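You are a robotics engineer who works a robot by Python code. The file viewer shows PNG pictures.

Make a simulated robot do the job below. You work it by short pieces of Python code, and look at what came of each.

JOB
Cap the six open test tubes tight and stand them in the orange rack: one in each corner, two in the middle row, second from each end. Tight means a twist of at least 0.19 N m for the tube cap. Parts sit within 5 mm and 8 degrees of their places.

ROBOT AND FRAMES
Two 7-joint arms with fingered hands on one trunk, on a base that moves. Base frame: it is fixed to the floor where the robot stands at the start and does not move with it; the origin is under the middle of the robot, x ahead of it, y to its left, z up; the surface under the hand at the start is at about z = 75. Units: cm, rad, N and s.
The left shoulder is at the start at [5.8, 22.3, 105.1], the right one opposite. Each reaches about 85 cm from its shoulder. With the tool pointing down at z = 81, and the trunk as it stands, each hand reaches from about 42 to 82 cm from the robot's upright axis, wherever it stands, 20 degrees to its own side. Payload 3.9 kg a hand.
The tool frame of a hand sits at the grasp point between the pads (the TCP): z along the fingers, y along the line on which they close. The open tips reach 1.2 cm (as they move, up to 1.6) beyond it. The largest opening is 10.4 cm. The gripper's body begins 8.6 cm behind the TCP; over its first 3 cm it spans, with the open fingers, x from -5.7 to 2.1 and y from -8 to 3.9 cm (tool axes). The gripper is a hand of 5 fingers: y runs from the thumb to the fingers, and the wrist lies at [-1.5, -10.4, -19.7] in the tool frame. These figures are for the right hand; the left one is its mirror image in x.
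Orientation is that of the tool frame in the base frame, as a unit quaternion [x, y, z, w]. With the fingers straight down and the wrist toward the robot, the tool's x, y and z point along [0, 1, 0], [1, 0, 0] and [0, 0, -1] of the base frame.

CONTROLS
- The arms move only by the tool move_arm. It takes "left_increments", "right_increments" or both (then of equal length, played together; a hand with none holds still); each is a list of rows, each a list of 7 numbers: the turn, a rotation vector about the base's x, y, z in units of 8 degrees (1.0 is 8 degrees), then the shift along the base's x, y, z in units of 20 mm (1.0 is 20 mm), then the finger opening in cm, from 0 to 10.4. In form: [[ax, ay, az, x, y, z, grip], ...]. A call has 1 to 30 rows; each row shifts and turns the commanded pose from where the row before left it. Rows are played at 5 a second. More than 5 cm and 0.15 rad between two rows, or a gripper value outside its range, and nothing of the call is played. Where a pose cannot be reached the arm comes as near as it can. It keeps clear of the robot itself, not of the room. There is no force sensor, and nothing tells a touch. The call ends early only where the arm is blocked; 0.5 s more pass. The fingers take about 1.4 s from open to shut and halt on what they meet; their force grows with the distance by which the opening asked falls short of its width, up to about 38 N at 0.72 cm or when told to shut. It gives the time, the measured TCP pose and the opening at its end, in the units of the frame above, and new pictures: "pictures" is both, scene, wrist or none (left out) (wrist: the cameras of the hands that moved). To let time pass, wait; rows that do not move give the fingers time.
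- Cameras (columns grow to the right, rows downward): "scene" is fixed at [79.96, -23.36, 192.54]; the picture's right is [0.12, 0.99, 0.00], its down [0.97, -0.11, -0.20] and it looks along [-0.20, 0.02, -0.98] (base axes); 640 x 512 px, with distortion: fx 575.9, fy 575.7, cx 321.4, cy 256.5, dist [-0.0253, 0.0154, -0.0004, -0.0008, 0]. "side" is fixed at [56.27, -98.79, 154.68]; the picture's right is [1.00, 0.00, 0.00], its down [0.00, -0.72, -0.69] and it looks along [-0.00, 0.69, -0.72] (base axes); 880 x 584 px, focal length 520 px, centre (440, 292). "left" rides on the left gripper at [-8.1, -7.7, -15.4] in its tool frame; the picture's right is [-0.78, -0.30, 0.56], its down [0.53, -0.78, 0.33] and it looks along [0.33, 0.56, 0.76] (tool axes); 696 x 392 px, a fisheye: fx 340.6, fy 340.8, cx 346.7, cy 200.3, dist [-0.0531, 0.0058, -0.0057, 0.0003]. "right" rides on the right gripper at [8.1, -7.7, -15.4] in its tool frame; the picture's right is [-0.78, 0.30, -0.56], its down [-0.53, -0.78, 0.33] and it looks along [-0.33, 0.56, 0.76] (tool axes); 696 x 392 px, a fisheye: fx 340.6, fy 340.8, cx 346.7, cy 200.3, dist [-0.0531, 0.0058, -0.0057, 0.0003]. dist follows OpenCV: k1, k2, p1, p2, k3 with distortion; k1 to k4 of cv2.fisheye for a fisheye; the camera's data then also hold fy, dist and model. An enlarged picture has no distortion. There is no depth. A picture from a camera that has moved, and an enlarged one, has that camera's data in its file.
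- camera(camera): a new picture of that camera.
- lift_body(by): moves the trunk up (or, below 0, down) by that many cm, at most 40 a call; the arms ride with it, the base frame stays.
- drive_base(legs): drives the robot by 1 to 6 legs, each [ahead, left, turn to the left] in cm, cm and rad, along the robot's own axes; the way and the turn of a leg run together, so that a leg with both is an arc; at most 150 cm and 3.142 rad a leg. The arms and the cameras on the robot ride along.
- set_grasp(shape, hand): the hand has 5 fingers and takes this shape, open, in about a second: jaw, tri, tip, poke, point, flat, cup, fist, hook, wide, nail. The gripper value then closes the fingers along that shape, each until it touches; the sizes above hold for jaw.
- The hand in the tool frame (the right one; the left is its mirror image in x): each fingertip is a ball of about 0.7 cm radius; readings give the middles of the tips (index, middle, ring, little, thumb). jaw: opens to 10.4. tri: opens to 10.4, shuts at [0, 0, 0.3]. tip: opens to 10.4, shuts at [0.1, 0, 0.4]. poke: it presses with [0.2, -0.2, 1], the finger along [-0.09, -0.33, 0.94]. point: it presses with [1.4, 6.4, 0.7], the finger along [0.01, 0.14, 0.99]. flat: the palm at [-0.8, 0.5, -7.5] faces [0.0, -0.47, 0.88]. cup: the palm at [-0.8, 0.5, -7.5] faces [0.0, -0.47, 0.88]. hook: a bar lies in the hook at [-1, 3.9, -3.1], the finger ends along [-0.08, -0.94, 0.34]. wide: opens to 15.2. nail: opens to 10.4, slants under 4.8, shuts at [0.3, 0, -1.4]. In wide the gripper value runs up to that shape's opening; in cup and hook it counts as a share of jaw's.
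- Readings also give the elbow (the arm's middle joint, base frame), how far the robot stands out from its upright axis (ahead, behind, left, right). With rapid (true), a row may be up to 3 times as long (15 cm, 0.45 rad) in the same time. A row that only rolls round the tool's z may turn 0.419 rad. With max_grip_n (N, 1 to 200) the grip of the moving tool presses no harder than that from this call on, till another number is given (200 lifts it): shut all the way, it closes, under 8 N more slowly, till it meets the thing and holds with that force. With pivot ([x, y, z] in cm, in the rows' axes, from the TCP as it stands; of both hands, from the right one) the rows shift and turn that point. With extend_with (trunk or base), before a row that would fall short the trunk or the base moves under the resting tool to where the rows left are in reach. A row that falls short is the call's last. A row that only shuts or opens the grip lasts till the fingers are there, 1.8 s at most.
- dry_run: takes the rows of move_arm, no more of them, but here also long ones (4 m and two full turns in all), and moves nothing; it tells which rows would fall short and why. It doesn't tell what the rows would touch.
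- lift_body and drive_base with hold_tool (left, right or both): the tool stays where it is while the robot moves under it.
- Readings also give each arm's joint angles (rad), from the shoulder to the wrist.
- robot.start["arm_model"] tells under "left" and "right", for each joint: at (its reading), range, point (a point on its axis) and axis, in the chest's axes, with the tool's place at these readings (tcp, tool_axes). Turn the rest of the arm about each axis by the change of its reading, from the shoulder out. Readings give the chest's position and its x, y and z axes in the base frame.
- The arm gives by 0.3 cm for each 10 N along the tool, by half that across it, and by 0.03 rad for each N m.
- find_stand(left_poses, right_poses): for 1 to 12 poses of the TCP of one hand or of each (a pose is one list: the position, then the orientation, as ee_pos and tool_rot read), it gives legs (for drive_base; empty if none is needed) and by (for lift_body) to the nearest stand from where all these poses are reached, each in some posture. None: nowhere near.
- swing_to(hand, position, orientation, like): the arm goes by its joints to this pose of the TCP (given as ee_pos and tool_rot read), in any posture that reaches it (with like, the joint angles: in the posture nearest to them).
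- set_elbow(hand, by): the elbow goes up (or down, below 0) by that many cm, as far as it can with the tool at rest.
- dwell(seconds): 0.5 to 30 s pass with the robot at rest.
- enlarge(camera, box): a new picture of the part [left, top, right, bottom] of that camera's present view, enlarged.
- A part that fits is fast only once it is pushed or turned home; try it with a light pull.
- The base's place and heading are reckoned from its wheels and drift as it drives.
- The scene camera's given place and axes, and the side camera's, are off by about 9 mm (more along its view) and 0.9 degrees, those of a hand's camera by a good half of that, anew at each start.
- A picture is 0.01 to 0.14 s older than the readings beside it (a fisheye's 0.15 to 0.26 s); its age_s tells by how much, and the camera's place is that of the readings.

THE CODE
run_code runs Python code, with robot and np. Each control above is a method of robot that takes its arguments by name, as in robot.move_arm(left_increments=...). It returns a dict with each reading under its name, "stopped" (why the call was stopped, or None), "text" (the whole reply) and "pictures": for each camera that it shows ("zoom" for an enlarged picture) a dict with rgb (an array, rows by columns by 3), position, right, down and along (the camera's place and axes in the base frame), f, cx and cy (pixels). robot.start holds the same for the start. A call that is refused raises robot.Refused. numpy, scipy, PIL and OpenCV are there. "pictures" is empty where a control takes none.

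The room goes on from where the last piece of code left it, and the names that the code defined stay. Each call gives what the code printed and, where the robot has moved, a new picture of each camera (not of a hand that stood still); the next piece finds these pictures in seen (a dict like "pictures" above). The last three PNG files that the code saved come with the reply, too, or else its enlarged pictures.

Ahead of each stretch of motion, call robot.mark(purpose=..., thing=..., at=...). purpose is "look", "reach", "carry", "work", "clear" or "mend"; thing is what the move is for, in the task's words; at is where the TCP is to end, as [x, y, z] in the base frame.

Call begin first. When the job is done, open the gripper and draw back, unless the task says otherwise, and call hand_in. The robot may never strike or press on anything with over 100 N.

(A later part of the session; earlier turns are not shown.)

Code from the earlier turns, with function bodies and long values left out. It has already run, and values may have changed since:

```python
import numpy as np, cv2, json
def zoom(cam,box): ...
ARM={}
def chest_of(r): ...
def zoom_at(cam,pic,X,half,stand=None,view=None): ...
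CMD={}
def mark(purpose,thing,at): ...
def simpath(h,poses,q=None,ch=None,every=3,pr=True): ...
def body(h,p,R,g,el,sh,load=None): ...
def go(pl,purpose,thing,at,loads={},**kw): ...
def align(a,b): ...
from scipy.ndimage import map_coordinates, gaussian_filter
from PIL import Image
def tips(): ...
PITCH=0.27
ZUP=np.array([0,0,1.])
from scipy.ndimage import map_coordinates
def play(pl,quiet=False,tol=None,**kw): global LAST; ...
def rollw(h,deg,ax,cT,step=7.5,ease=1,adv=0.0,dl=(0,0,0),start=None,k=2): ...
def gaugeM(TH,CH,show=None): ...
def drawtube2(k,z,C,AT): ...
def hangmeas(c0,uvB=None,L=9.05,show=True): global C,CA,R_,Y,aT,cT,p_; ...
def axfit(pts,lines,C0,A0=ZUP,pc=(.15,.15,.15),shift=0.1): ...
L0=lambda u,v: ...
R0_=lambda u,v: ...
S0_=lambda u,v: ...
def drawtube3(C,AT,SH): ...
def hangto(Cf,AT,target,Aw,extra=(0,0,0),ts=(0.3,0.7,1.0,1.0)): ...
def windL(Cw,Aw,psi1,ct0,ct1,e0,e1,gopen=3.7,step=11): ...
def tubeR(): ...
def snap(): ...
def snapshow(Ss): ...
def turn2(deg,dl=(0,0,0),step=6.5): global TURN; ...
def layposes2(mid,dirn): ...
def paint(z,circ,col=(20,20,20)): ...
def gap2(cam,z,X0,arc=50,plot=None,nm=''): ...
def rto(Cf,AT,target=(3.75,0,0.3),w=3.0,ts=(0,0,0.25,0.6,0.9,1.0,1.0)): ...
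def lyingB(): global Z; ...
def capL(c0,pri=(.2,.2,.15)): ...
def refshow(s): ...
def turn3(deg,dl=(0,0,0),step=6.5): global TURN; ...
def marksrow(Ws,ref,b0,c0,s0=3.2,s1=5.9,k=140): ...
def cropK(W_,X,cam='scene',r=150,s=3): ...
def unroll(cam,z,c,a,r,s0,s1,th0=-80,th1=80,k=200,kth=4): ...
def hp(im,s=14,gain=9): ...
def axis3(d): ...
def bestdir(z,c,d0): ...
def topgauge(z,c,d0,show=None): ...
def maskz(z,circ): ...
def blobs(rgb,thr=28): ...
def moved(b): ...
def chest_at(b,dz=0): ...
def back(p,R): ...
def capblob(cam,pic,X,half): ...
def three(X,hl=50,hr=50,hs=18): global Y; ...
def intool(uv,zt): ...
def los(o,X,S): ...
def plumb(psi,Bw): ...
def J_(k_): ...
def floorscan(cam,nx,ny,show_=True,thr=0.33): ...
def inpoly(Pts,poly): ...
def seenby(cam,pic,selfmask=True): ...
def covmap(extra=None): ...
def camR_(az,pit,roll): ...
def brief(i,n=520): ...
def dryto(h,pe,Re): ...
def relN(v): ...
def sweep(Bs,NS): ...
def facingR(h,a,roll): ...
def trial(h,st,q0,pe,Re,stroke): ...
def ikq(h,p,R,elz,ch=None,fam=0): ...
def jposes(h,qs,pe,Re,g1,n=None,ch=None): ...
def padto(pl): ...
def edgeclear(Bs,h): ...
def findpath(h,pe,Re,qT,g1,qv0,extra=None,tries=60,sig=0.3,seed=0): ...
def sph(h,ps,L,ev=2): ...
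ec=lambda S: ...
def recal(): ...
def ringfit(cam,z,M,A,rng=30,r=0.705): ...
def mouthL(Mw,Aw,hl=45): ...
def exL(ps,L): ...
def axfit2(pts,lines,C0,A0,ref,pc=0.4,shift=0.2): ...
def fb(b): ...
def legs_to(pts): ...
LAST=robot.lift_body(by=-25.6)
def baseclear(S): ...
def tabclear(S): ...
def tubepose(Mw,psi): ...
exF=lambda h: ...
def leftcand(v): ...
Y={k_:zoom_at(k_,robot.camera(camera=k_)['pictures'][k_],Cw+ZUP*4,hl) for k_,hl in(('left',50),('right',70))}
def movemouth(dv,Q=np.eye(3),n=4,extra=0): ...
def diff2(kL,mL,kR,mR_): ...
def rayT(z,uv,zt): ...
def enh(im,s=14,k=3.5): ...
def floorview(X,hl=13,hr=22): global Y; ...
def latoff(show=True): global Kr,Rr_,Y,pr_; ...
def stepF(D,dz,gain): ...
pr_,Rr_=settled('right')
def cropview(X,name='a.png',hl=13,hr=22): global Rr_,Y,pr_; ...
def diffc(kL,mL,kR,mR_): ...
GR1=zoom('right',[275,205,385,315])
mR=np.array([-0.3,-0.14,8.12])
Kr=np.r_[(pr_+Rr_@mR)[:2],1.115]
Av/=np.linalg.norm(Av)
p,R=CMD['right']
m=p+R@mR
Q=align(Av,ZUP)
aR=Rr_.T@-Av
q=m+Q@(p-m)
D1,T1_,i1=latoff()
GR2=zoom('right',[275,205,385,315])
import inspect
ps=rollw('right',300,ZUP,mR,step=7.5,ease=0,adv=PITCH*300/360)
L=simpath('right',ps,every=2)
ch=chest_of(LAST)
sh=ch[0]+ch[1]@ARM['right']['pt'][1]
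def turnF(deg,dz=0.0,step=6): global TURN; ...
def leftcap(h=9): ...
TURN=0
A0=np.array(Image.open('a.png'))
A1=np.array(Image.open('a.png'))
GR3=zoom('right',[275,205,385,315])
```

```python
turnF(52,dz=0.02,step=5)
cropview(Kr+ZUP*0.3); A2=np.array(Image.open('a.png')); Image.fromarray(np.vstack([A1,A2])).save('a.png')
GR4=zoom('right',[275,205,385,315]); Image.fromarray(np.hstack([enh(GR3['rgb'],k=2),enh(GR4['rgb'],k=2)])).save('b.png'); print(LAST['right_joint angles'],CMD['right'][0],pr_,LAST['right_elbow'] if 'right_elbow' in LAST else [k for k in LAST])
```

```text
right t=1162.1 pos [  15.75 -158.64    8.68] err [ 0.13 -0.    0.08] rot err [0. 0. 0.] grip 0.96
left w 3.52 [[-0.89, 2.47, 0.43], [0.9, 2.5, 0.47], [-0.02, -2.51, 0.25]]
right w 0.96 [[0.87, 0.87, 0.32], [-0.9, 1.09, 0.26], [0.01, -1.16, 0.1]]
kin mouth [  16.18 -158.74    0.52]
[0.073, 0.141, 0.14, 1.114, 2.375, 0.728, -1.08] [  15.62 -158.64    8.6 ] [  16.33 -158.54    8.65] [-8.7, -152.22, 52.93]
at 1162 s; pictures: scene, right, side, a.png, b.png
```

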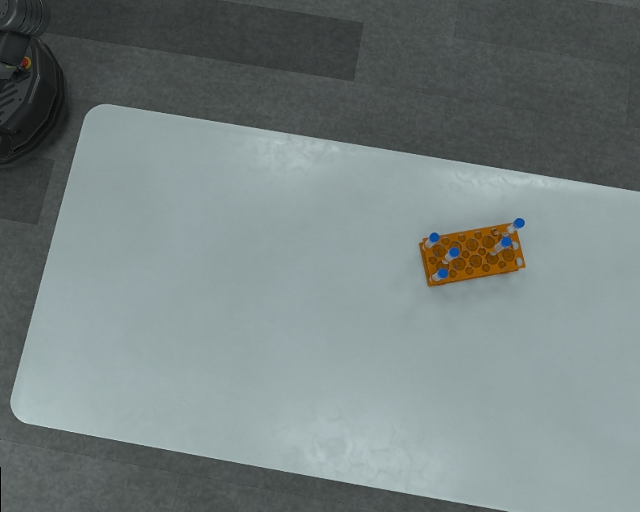

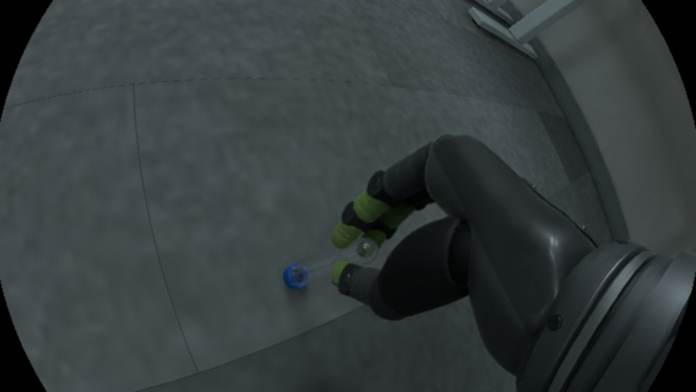

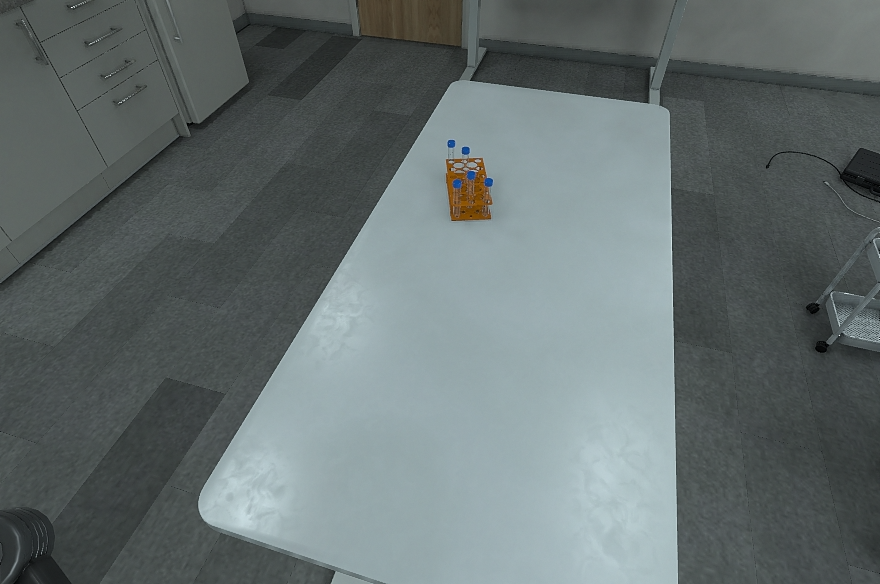

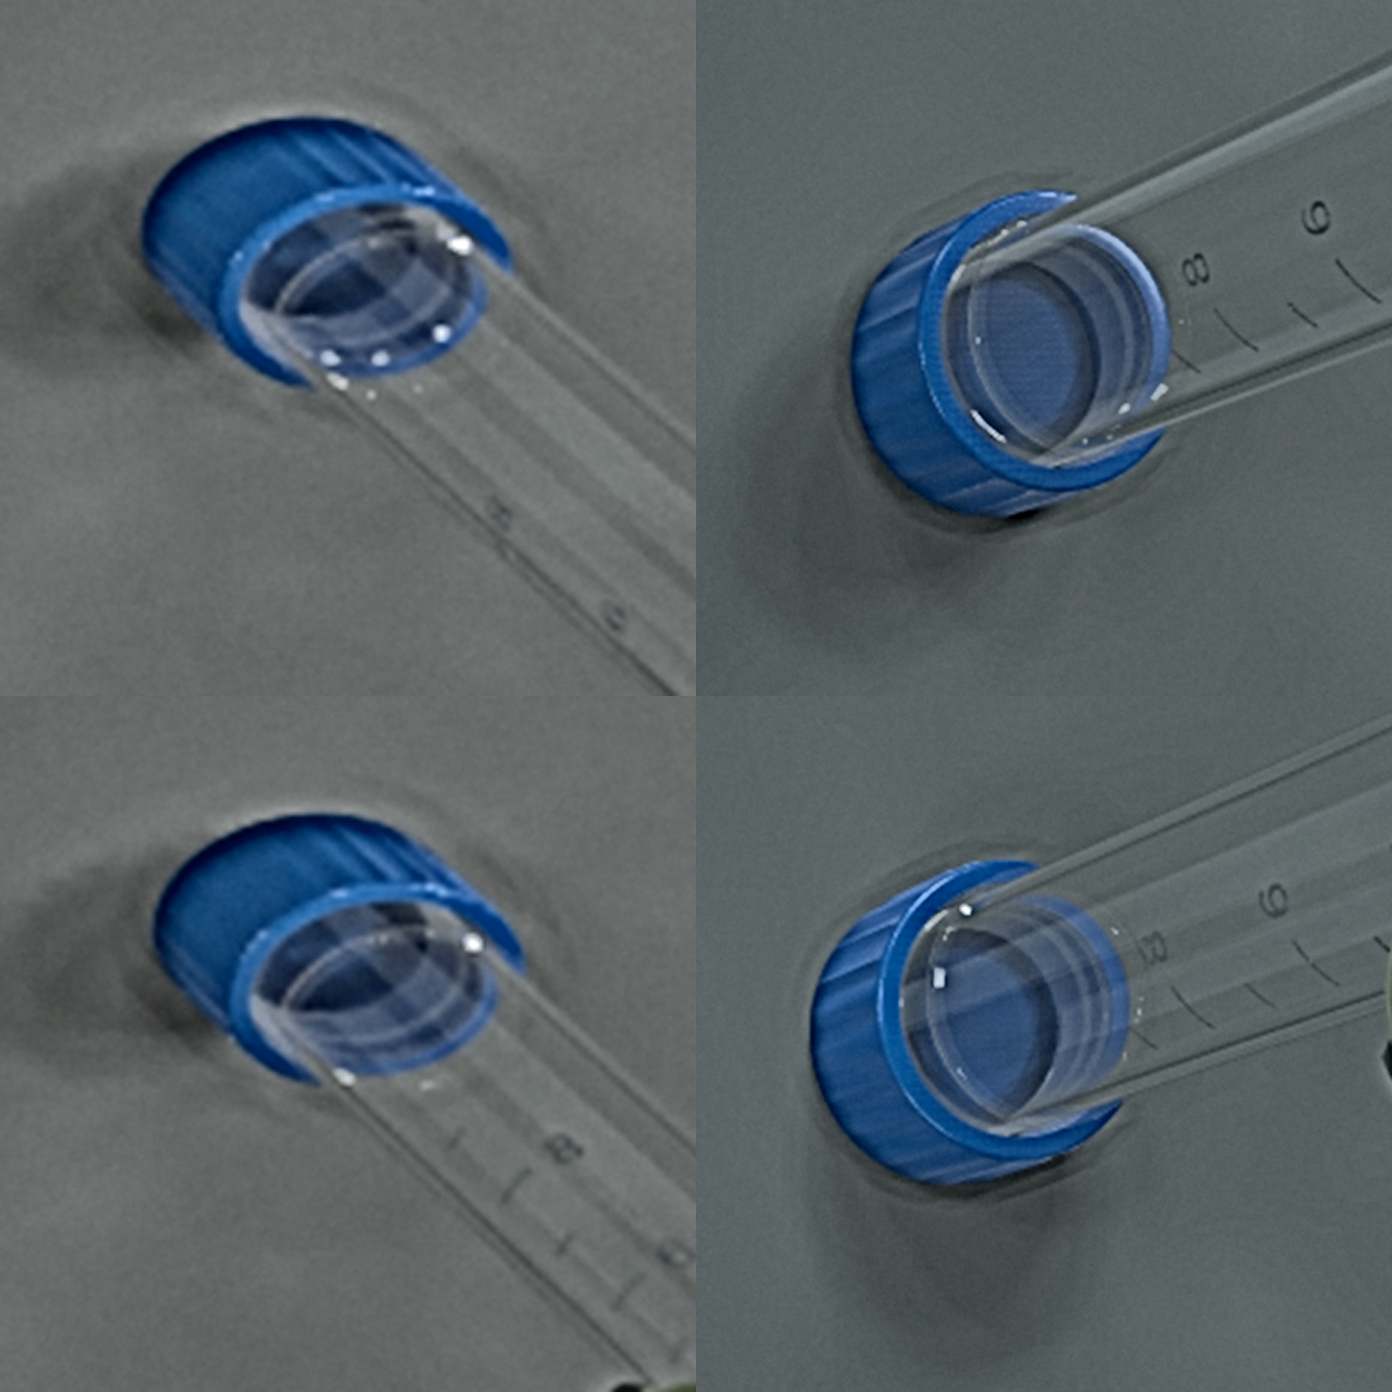

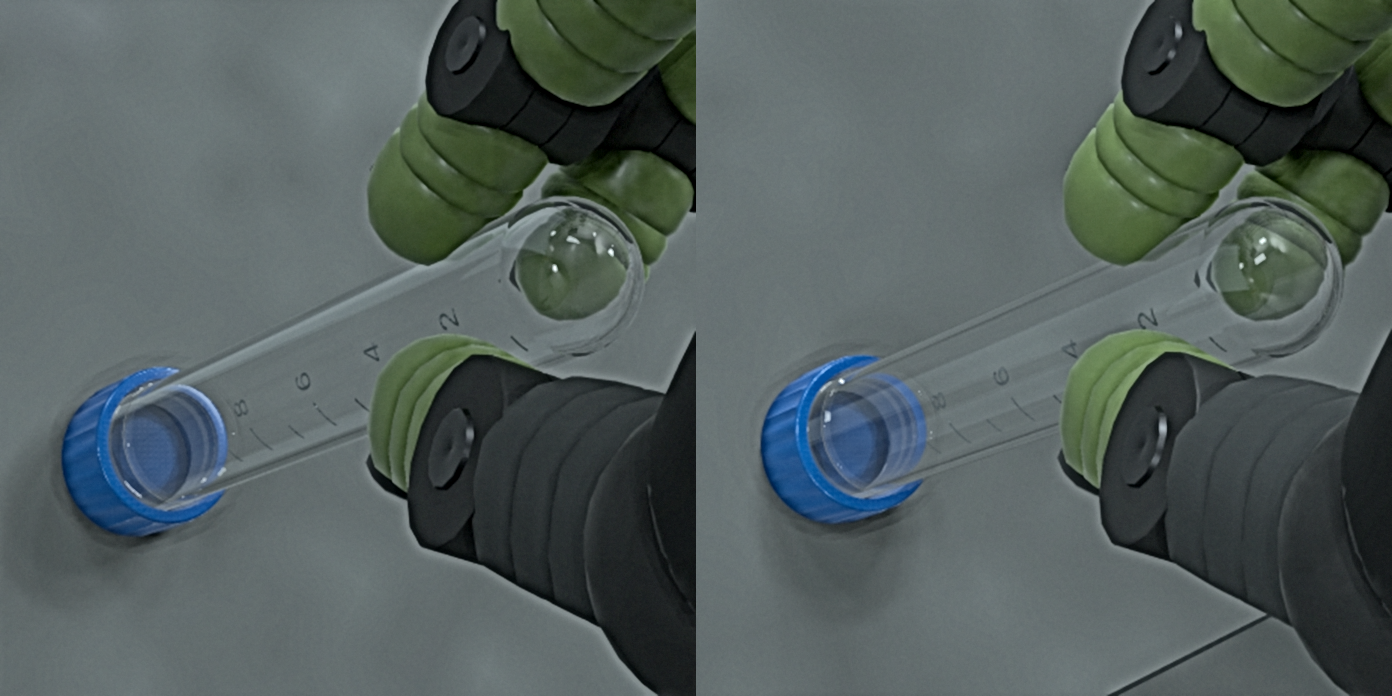

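```python
ps=rollw('right',140,ZUP,mR,step=7,ease=0,adv=PITCH*140/360); L=simpath('right',ps,every=2)
bc=[round(baseclear(np.vstack(body('right',p,R,g_,l[1],sh,None))),1) for (p,R,g_),l in list(zip(ps,L))[::2]]; print(np.array(bc))
assert min(bc[:6])>3 and max(l[2] for l in L[:10])<0.003
turnF(58,dz=0.02,step=5.5)
cropview(Kr+ZUP*0.3); A3=np.array(Image.open('a.png')); Image.fromarray(np.vstack([A2,A3])).save('a.png')
GR5=zoom('right',[275,205,385,315]); Image.fromarray(np.hstack([enh(GR4['rgb'],k=2),enh(GR5['rgb'],k=2)])).save('b.png'); print(LAST['right_joint angles'],CMD['right'][0],pr_,LAST['right_elbow'])
```

```text
right 0 [ 0.08  0.14  0.14  1.1   2.36  0.72 -1.07] el [  -9. -152.   53.] err 0.000 dq 0.02
right 2 [ 0.14  0.09  0.22  1.08  2.44  0.85 -1.04] el [  -7. -150.   52.] err 0.000 dq 0.06
right 4 [ 0.22  0.06  0.3   1.05  2.49  0.97 -0.99] el [  -6. -148.   51.] err 0.000 dq 0.06
right 6 [ 0.3   0.04  0.39  1.    2.54  1.08 -0.91] el [  -4. -146.   50.] err 0.000 dq 0.05
right 8 [ 0.38  0.04  0.48  0.93  2.59  1.18 -0.83] el [  -1. -145.   50.] err 0.000 dq 0.05
right 10 [ 0.47  0.06  0.58  0.84  2.64  1.25 -0.73] el [   1. -145.   50.] err 0.000 dq 0.05
right 12 [ 0.54  0.09  0.67  0.75  2.7   1.31 -0.63] el [   4. -145.   50.] err 0.000 dq 0.05
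right 14 [ 0.61  0.15  0.77  0.63  2.75  1.34 -0.51] el [   7. -146.   51.] err 0.000 dq 0.06
right 16 [ 0.68  0.21  0.9   0.49  2.78  1.34 -0.4 ] el [  10. -147.   51.] err 0.000 dq 0.08
right 18 [ 0.75  0.31  1.06  0.29  2.78  1.29 -0.29] el [  12. -149.   53.] err 0.000 dq 0.11
right 20 [ 0.77  0.38  1.25  0.19  2.75  1.27 -0.18] el [  13. -151.   54.] err 0.014 dq 0.13
[ 5.6  6.4  7.4  8.7 10.4 12.  14.  16.  16.4 17.  17. ]
right t=1165.0 pos [  15.87 -159.06    8.56] err [ 0.16 -0.2   0.02] rot err [0. 0. 0.] grip 0.96
left w 3.52 [[-0.89, 2.47, 0.43], [0.9, 2.5, 0.47], [-0.02, -2.51, 0.25]]
right w 0.96 [[0.87, 0.87, 0.32], [-0.9, 1.09, 0.26], [0.01, -1.16, 0.1]]
kin mouth [  16.3 -159.     0.4]
[0.398, 0.037, 0.511, 0.929, 2.592, 1.187, -0.829] [  15.71 -158.86    8.54] [  16.53 -159.03    8.53] [-1.03, -145.62, 50.19]
at 1165 s; pictures: scene, right, side, a.png, b.png
```

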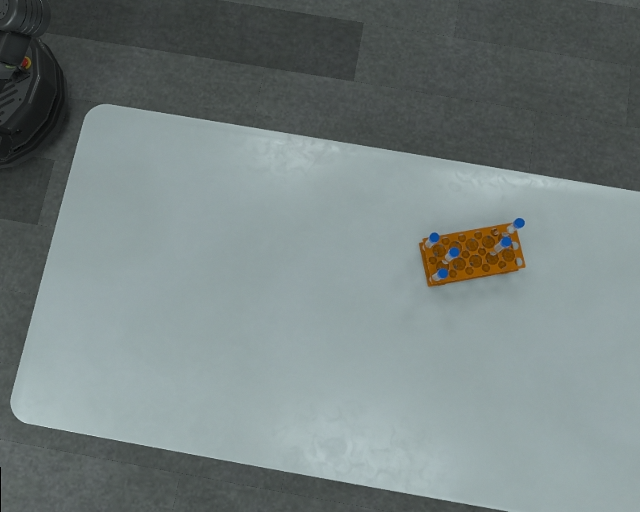

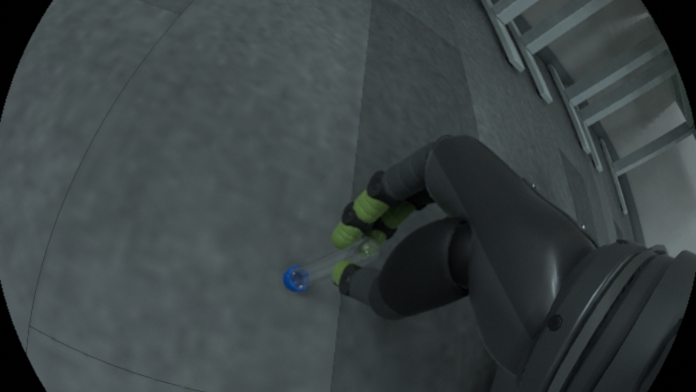

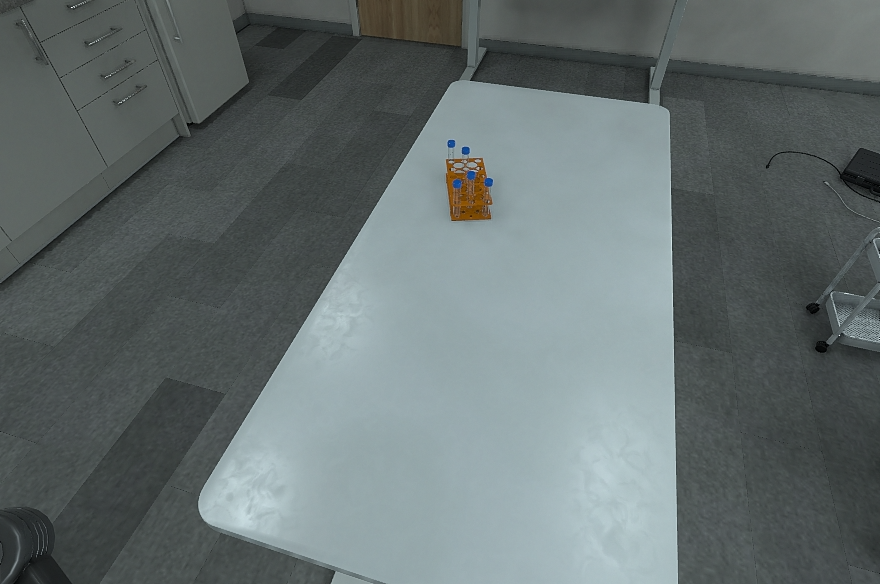

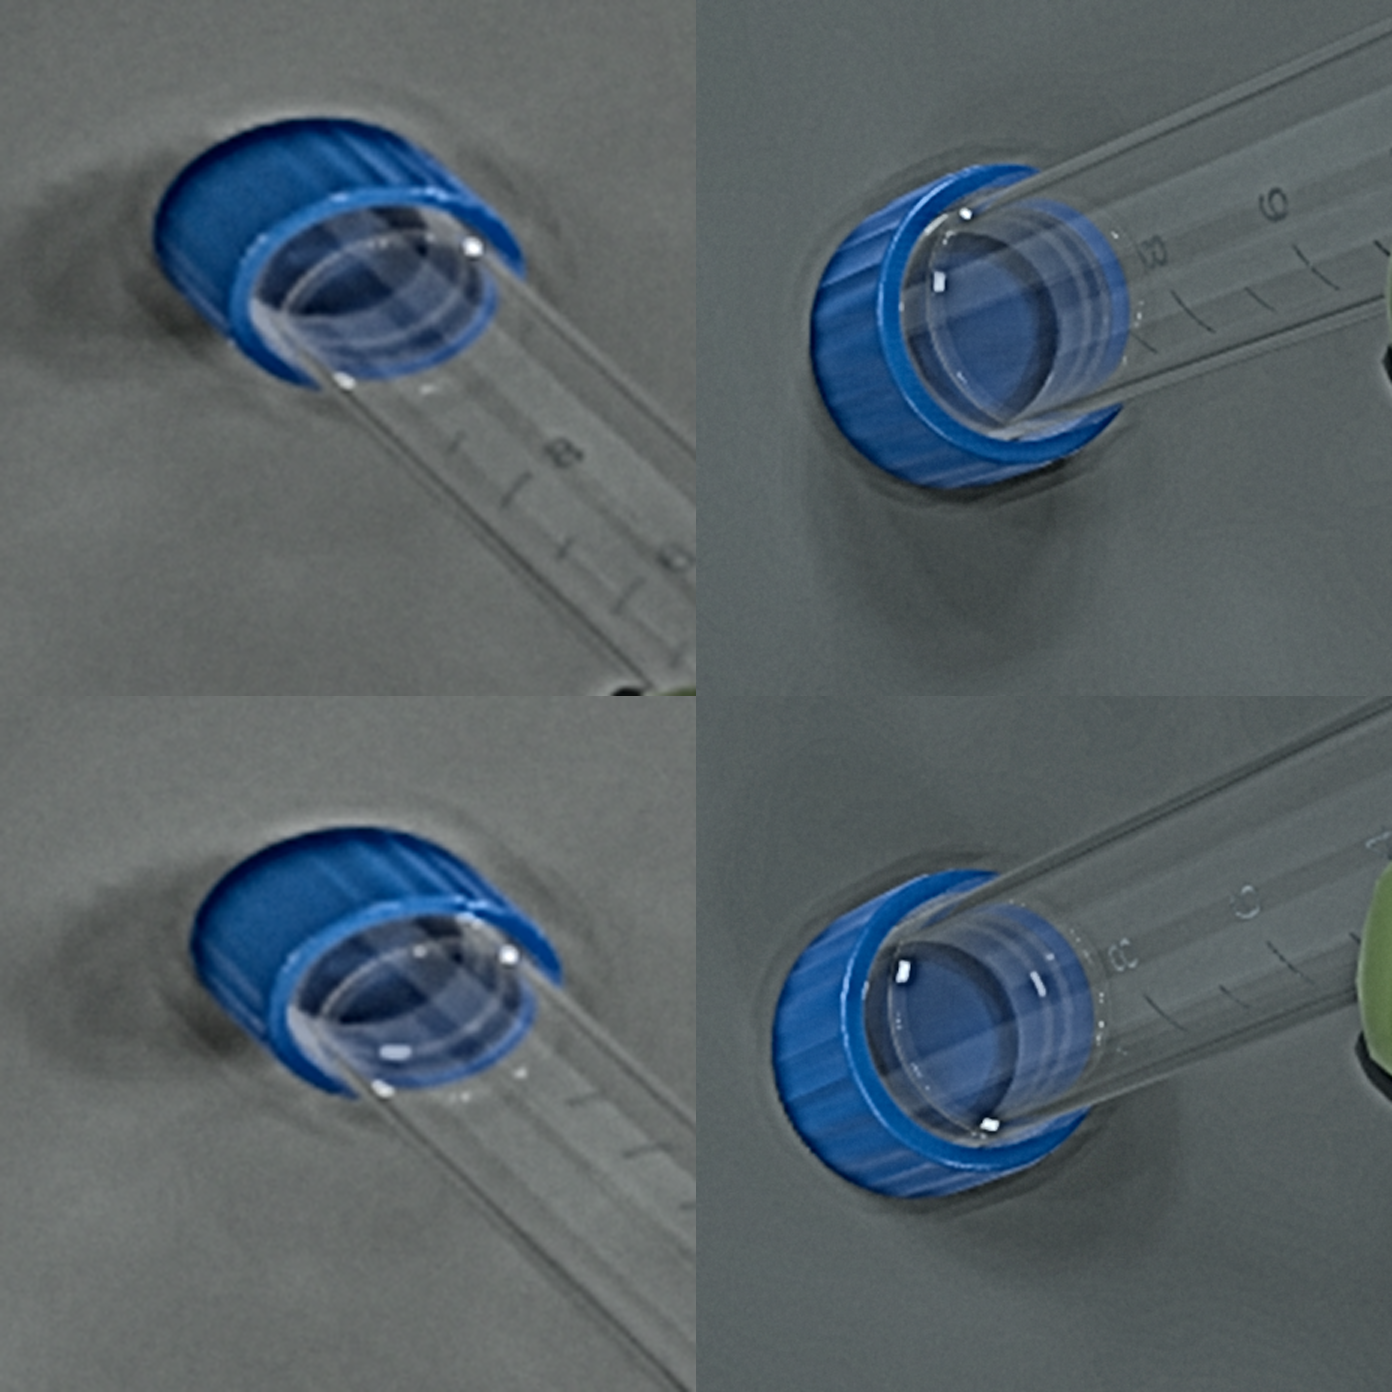

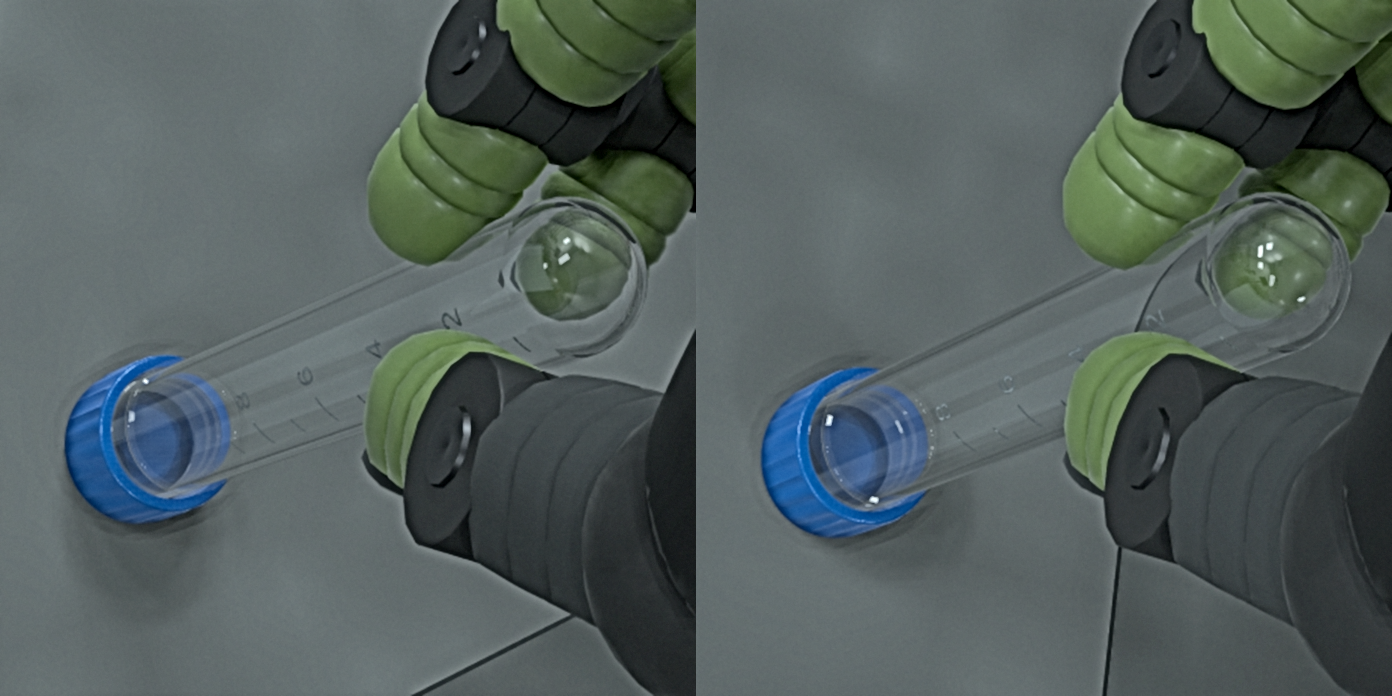

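```python
def capfit2d(im,up0,el0):
    a=im.astype(float); sat=gaussian_filter((a[...,2]-a[...,0])/(a[...,2]+5),1.5); m=(sat>0.5).astype(np.uint8); nn,lab,st,ce=cv2.connectedComponentsWithStats(m); yy,xx=np.nonzero(lab==1+np.argmax(st[1:,4]))
    up=np.array(up0,float)/np.linalg.norm(up0); n=np.array([-up[1],up[0]]); v=xx*n[0]+yy*n[1]; lo,hi=np.percentile(v,[0.1,99.9]); Rp=(hi-lo)/2; al=np.percentile(xx*up[0]+yy*up[1],0.05)
    c0=n*(lo+hi)/2+up*(al+Rp*np.sin(np.radians(el0)))
    th=np.radians(np.arange(-80,80,0.25)); hs=np.linspace(0.1,1.0,40)*Rp*np.cos(np.radians(el0))
    X=c0[None,None]+(Rp*np.sin(th))[None,:,None]*n+(hs[:,None]-Rp*np.sin(np.radians(el0))*np.cos(th)[None])[...,None]*up
    return np.stack([map_coordinates(a[...,k],[X[...,1],X[...,0]],order=1) for k in range(3)],-1),c0,Rp
rows=[]
for A_ in(A0,A1,A2,A3):
    u1,c1,r1=capfit2d(A_[:,:696],(0.70,0.71),37); u2,c2,r2=capfit2d(A_[:,696:],(0.913,-0.407),55); print(c1.round(1),r1.round(1),c2.round(1),r2.round(1))
    o=[]
    for u in(u1,u2):
        G=u[...,1]; G=G/gaussian_filter(G,(0,30))-1; o.append(np.clip(128+G*600,0,255))
    rows.append(cv2.resize(np.hstack(o).astype(np.uint8),None,fx=1.3,fy=3))
Image.fromarray(np.vstack(rows)).save('a.png')
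Yl=zoom_at('left',robot.camera(camera='left')['pictures']['left'],Kr+ZUP*0.5,7); Yr=zoom_at('right',robot.camera(camera='right')['pictures']['right'],pr_+Rr_@mR+ZUP*0.8,14)
Image.fromarray(np.hstack([enh(Yl['rgb']),enh(Yr['rgb'])])).save('b.png')
```

```text
[265.8 197.9] 136.5 [294.7 402. ] 150.0
[266.8 191.9] 137.8 [278.2 375.1] 150.2
[277.7 193.4] 138.2 [238.5 348.2] 150.2
[315.8 206.9] 137.8 [200.7 359.2] 151.3
at 1165 s; pictures: a.png, b.png
```

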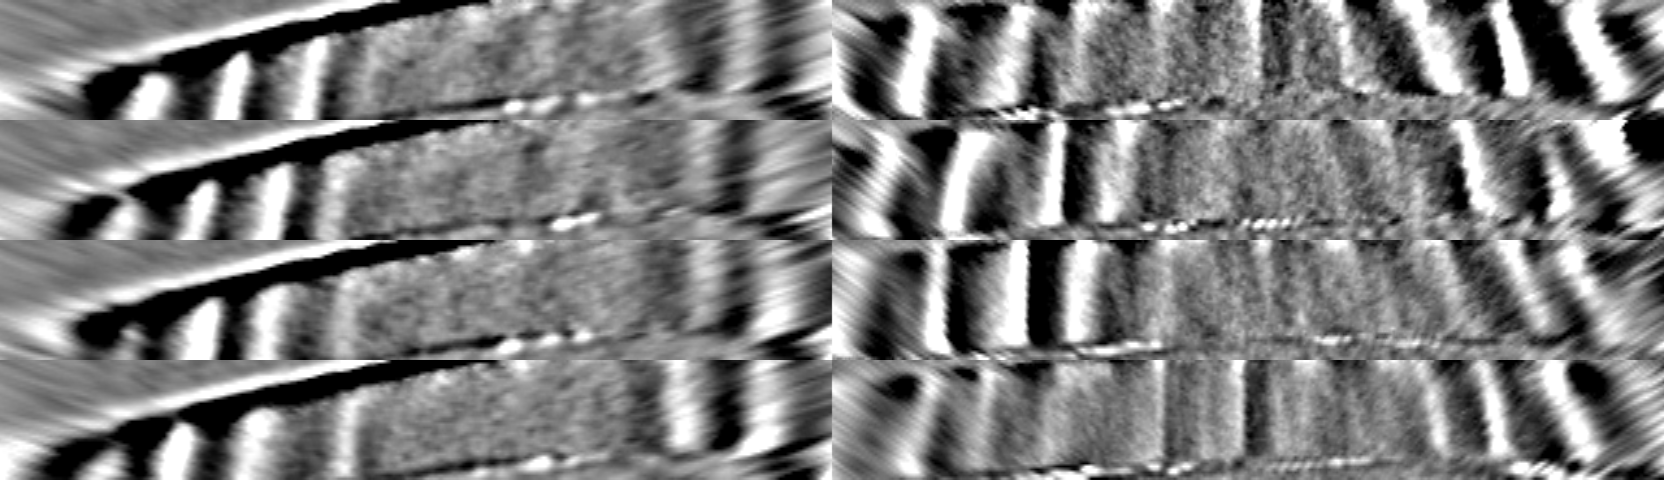

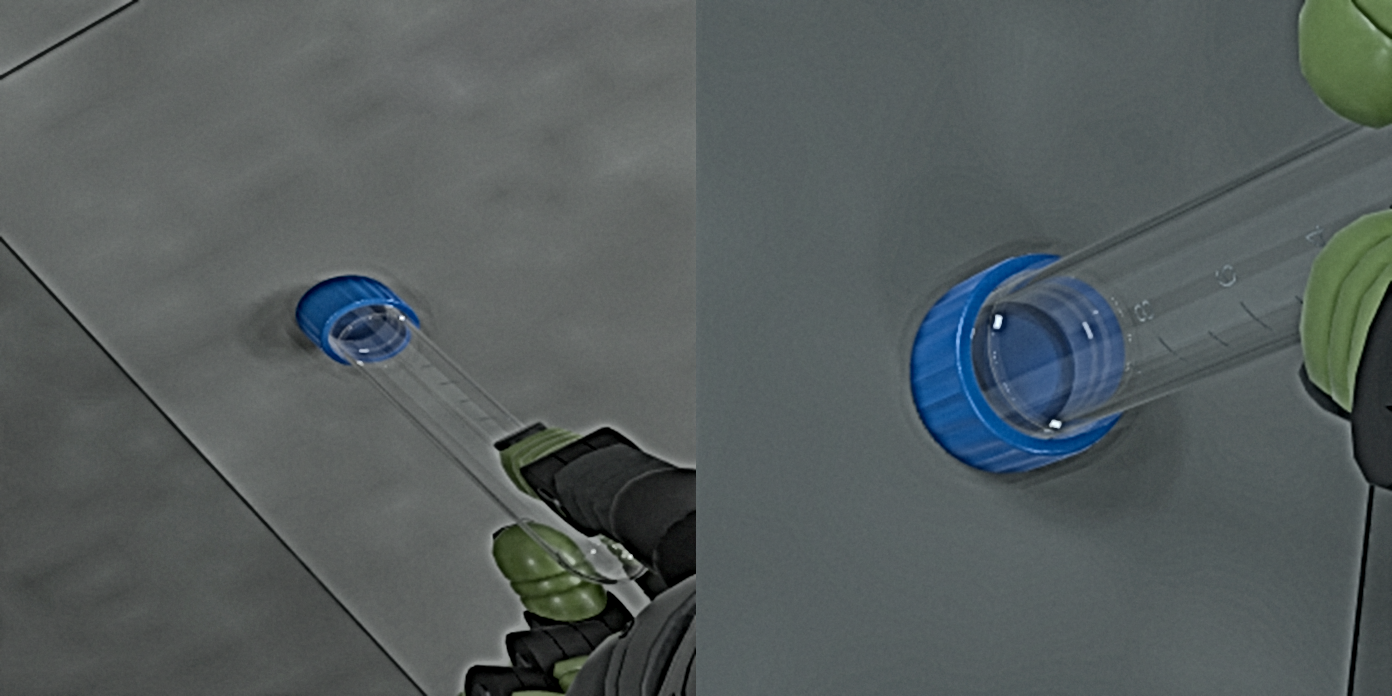

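```python
AS=[A3]
turnF(6,dz=0.08,step=3); cropview(Kr+ZUP*0.3); AS.append(np.array(Image.open('a.png')))
turnF(44,dz=0.02,step=5.5); cropview(Kr+ZUP*0.3); AS.append(np.array(Image.open('a.png'))); GR6=zoom('right',[275,205,385,315])
p,R=CMD['right']; mark('carry','tube cap',p+ZUP*0.5); play({'right':[(p+ZUP*t,R,0.0) for t in(0,0.1,0.25,0.4,0.5,0.5)]}); tips()
cropview(Kr+ZUP*0.3); AS.append(np.array(Image.open('a.png'))); Image.fromarray(np.vstack(AS[-2:])).save('a.png'); GR7=zoom('right',[275,205,385,315]); Image.fromarray(np.hstack([enh(GR6['rgb'],k=2),enh(GR7['rgb'],k=2)])).save('b.png')
rows=[]
for A_ in AS:
    u1,c1,r1=capfit2d(A_[:,:696],(0.70,0.71),37); u2,c2,r2=capfit2d(A_[:,696:],(0.913,-0.407),55); print(c1.round(1),r1.round(1),c2.round(1),r2.round(1)); o=[]
    for u in(u1,u2):
        G=u[...,1]; G=G/gaussian_filter(G,(0,30))-1; o.append(np.clip(128+G*600,0,255))
    rows.append(cv2.resize(np.hstack(o).astype(np.uint8),None,fx=1.3,fy=3))
Image.fromarray(np.vstack(rows)).save('c.png'); print(LAST['right_joint angles'])
```

```text
right t=1165.9 pos [  15.91 -159.04    8.55] err [ 0.2  -0.16  0.1 ] rot err [-0.  0. -0.] grip 0.96
left w 3.52 [[-0.89, 2.47, 0.43], [0.9, 2.5, 0.47], [-0.02, -2.51, 0.25]]
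right w 0.96 [[0.87, 0.87, 0.32], [-0.9, 1.09, 0.26], [0.01, -1.16, 0.1]]
kin mouth [  16.28 -158.9     0.39]
right t=1168.1 pos [  15.74 -159.34    8.38] err [ 0.13 -0.3  -0.02] rot err [-0.  0. -0.] grip 0.99
left w 3.52 [[-0.89, 2.47, 0.43], [0.9, 2.5, 0.47], [-0.02, -2.51, 0.25]]
right w 0.99 [[0.79, 0.72, 0.29], [-0.9, 1.09, 0.26], [0.01, -1.16, 0.1]]
kin mouth [  16.31 -159.11    0.21]
right t=1169.3 pos [  15.68 -159.15    8.66] err [ 0.07 -0.11 -0.24] rot err [-0.  0.  0.] grip 0.94
left w 3.52 [[-0.89, 2.47, 0.43], [0.9, 2.5, 0.47], [-0.02, -2.51, 0.25]]
right w 0.94 [[0.9, 0.87, 0.39], [-0.9, 1.09, 0.26], [0.07, -1.07, 0.26]]
kin mouth [  16.26 -158.95    0.61]
[315.8 206.9] 137.8 [200.7 359.2] 151.3
[314.3 208.3] 137.7 [191.6 366.8] 151.2
[318.5 211.6] 137.1 [171.4 416. ] 152.0
[295.1 193.1] 137.0 [210.8 435.7] 152.0
[0.702, 0.141, 1.065, 0.583, 2.583, 1.342, -0.503]
at 1169 s; pictures: scene, right, side, a.png, b.png, c.png
```

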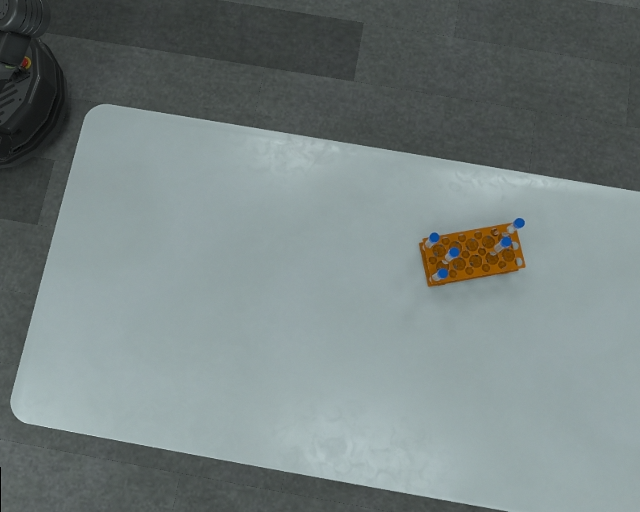

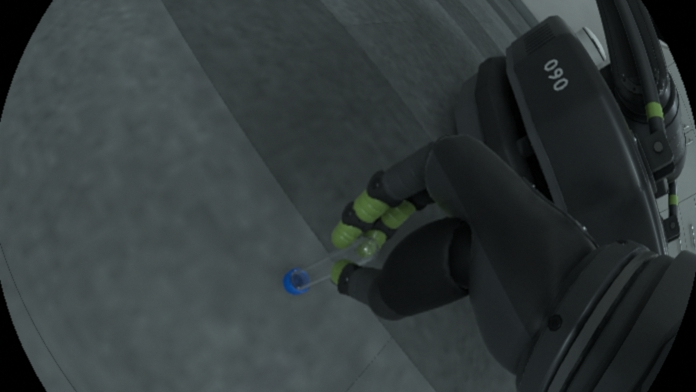

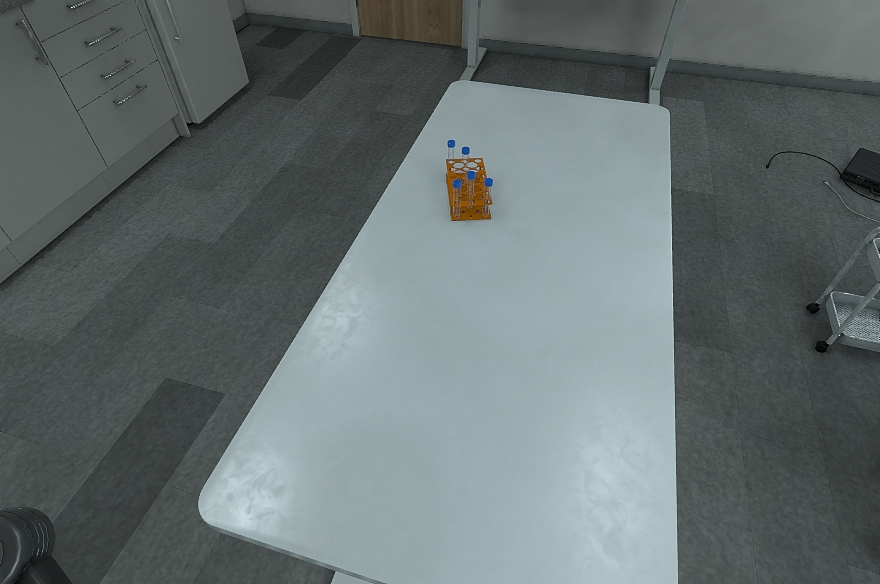

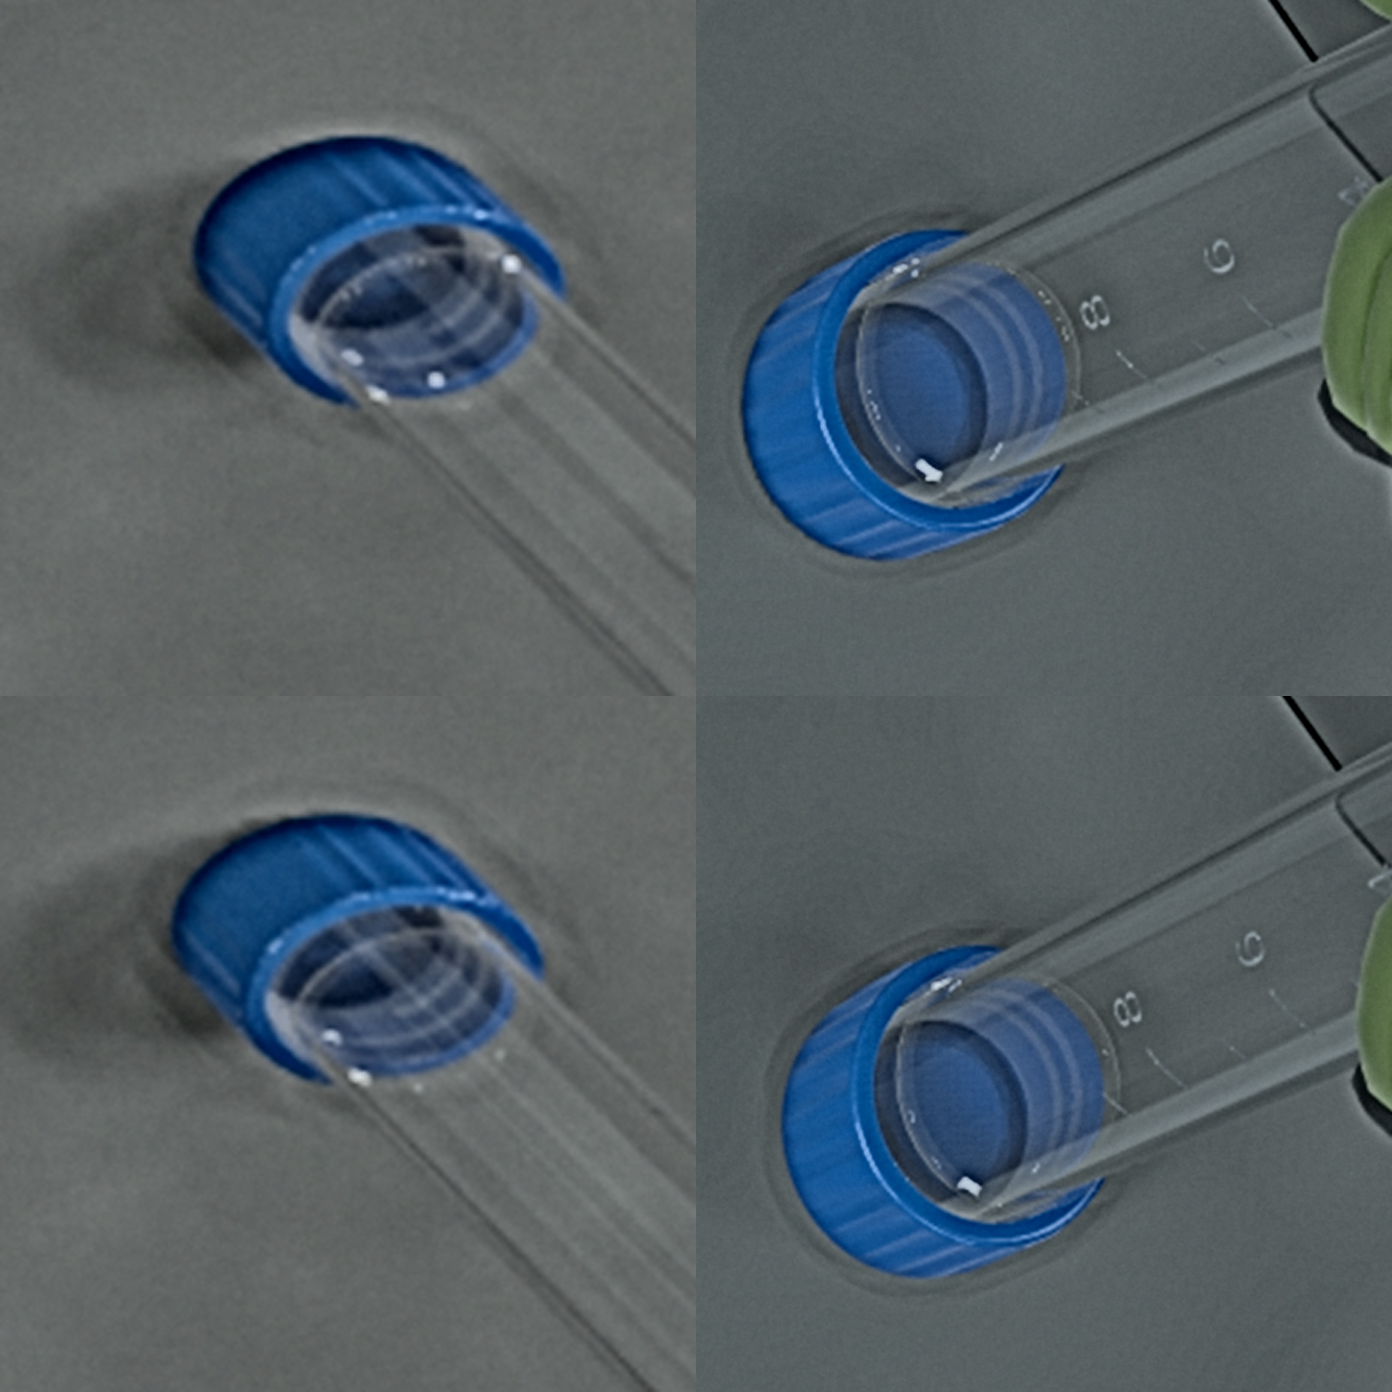

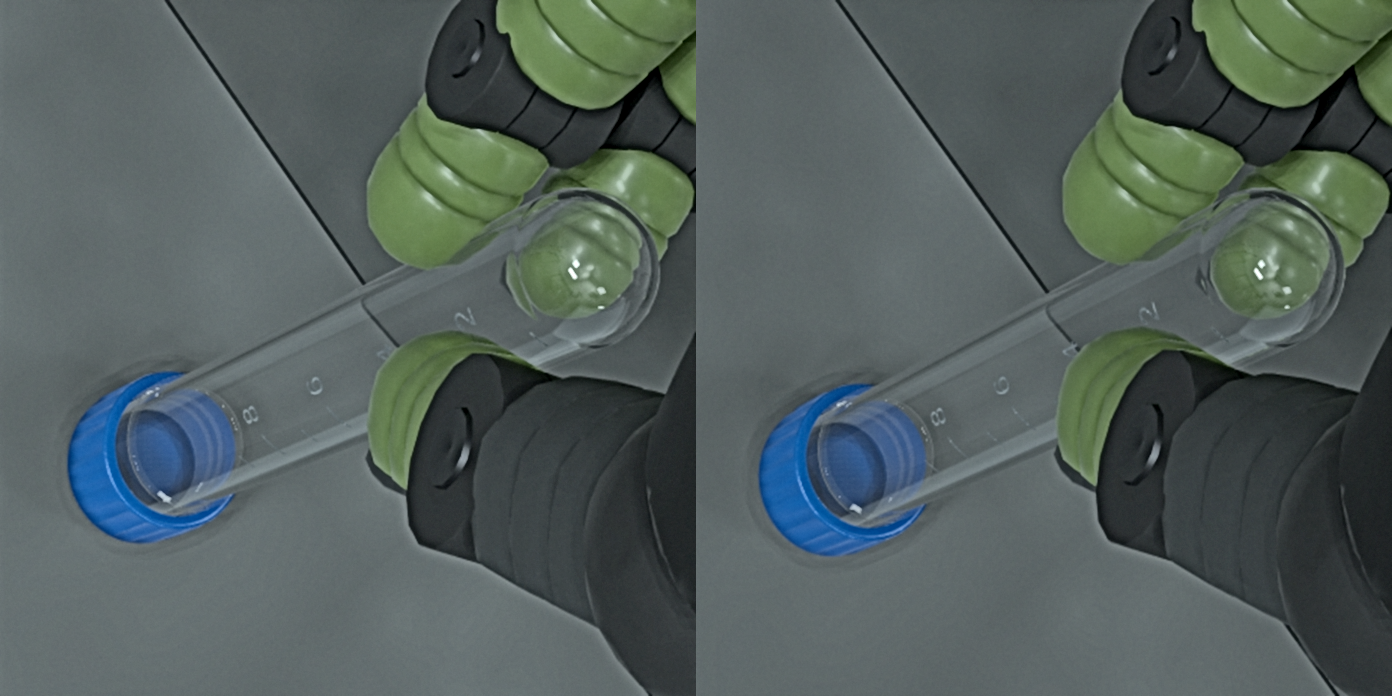

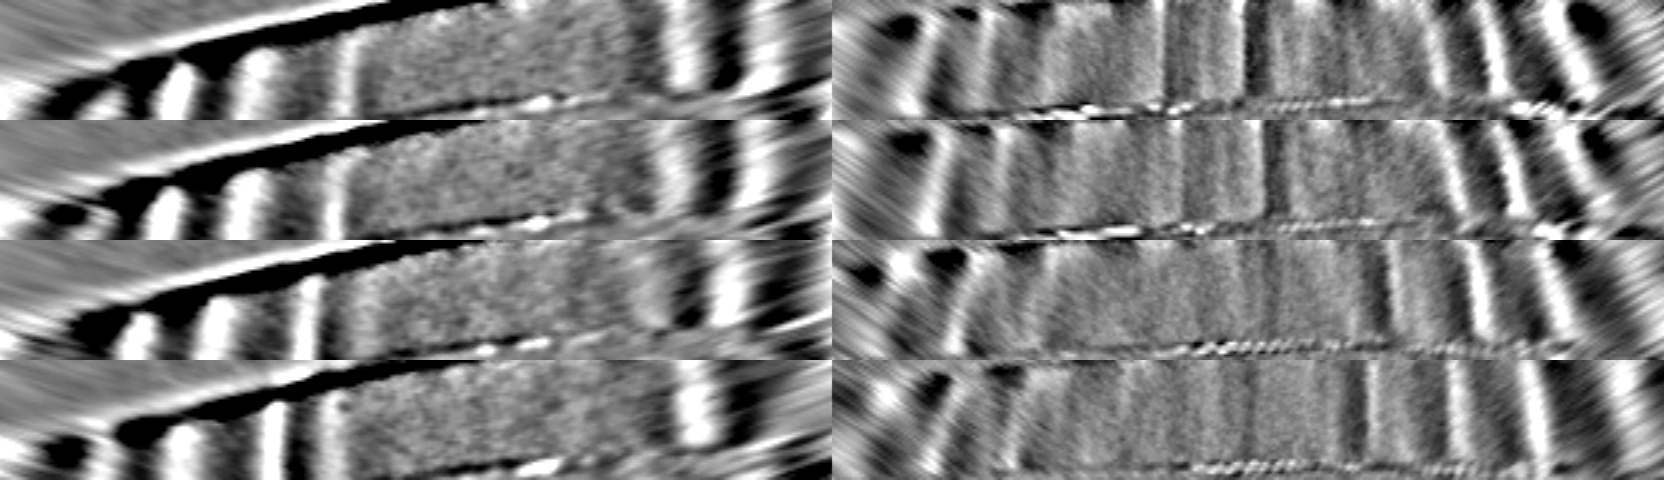

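```python
p,R=CMD['right']; mark('carry','tube cap',p+ZUP*1.5); play({'right':[(p+ZUP*t,R,0.0) for t in(0,0.2,0.5,0.9,1.3,1.5,1.5)]}); tips()
cropview(Kr+ZUP*1.2); A5=np.array(Image.open('a.png')); Image.fromarray(np.vstack([AS[-1],A5])).save('a.png'); GR8=zoom('right',[275,205,385,315]); Image.fromarray(np.hstack([enh(GR7['rgb'],k=2),enh(GR8['rgb'],k=2)])).save('b.png')
```

```text
right t=1170.9 pos [  15.83 -159.3    10.18] err [ 0.22 -0.26 -0.22] rot err [-0.  0.  0.] grip 0.79
left w 3.52 [[-0.89, 2.47, 0.43], [0.9, 2.5, 0.47], [-0.02, -2.51, 0.25]]
right w 0.79 [[0.88, 0.89, 0.46], [-0.9, 1.09, 0.26], [0.06, -1.11, 0.3]]
kin mouth [  16.21 -158.98    2.1 ]
at 1171 s; pictures: scene, right, side, a.png, b.png
```

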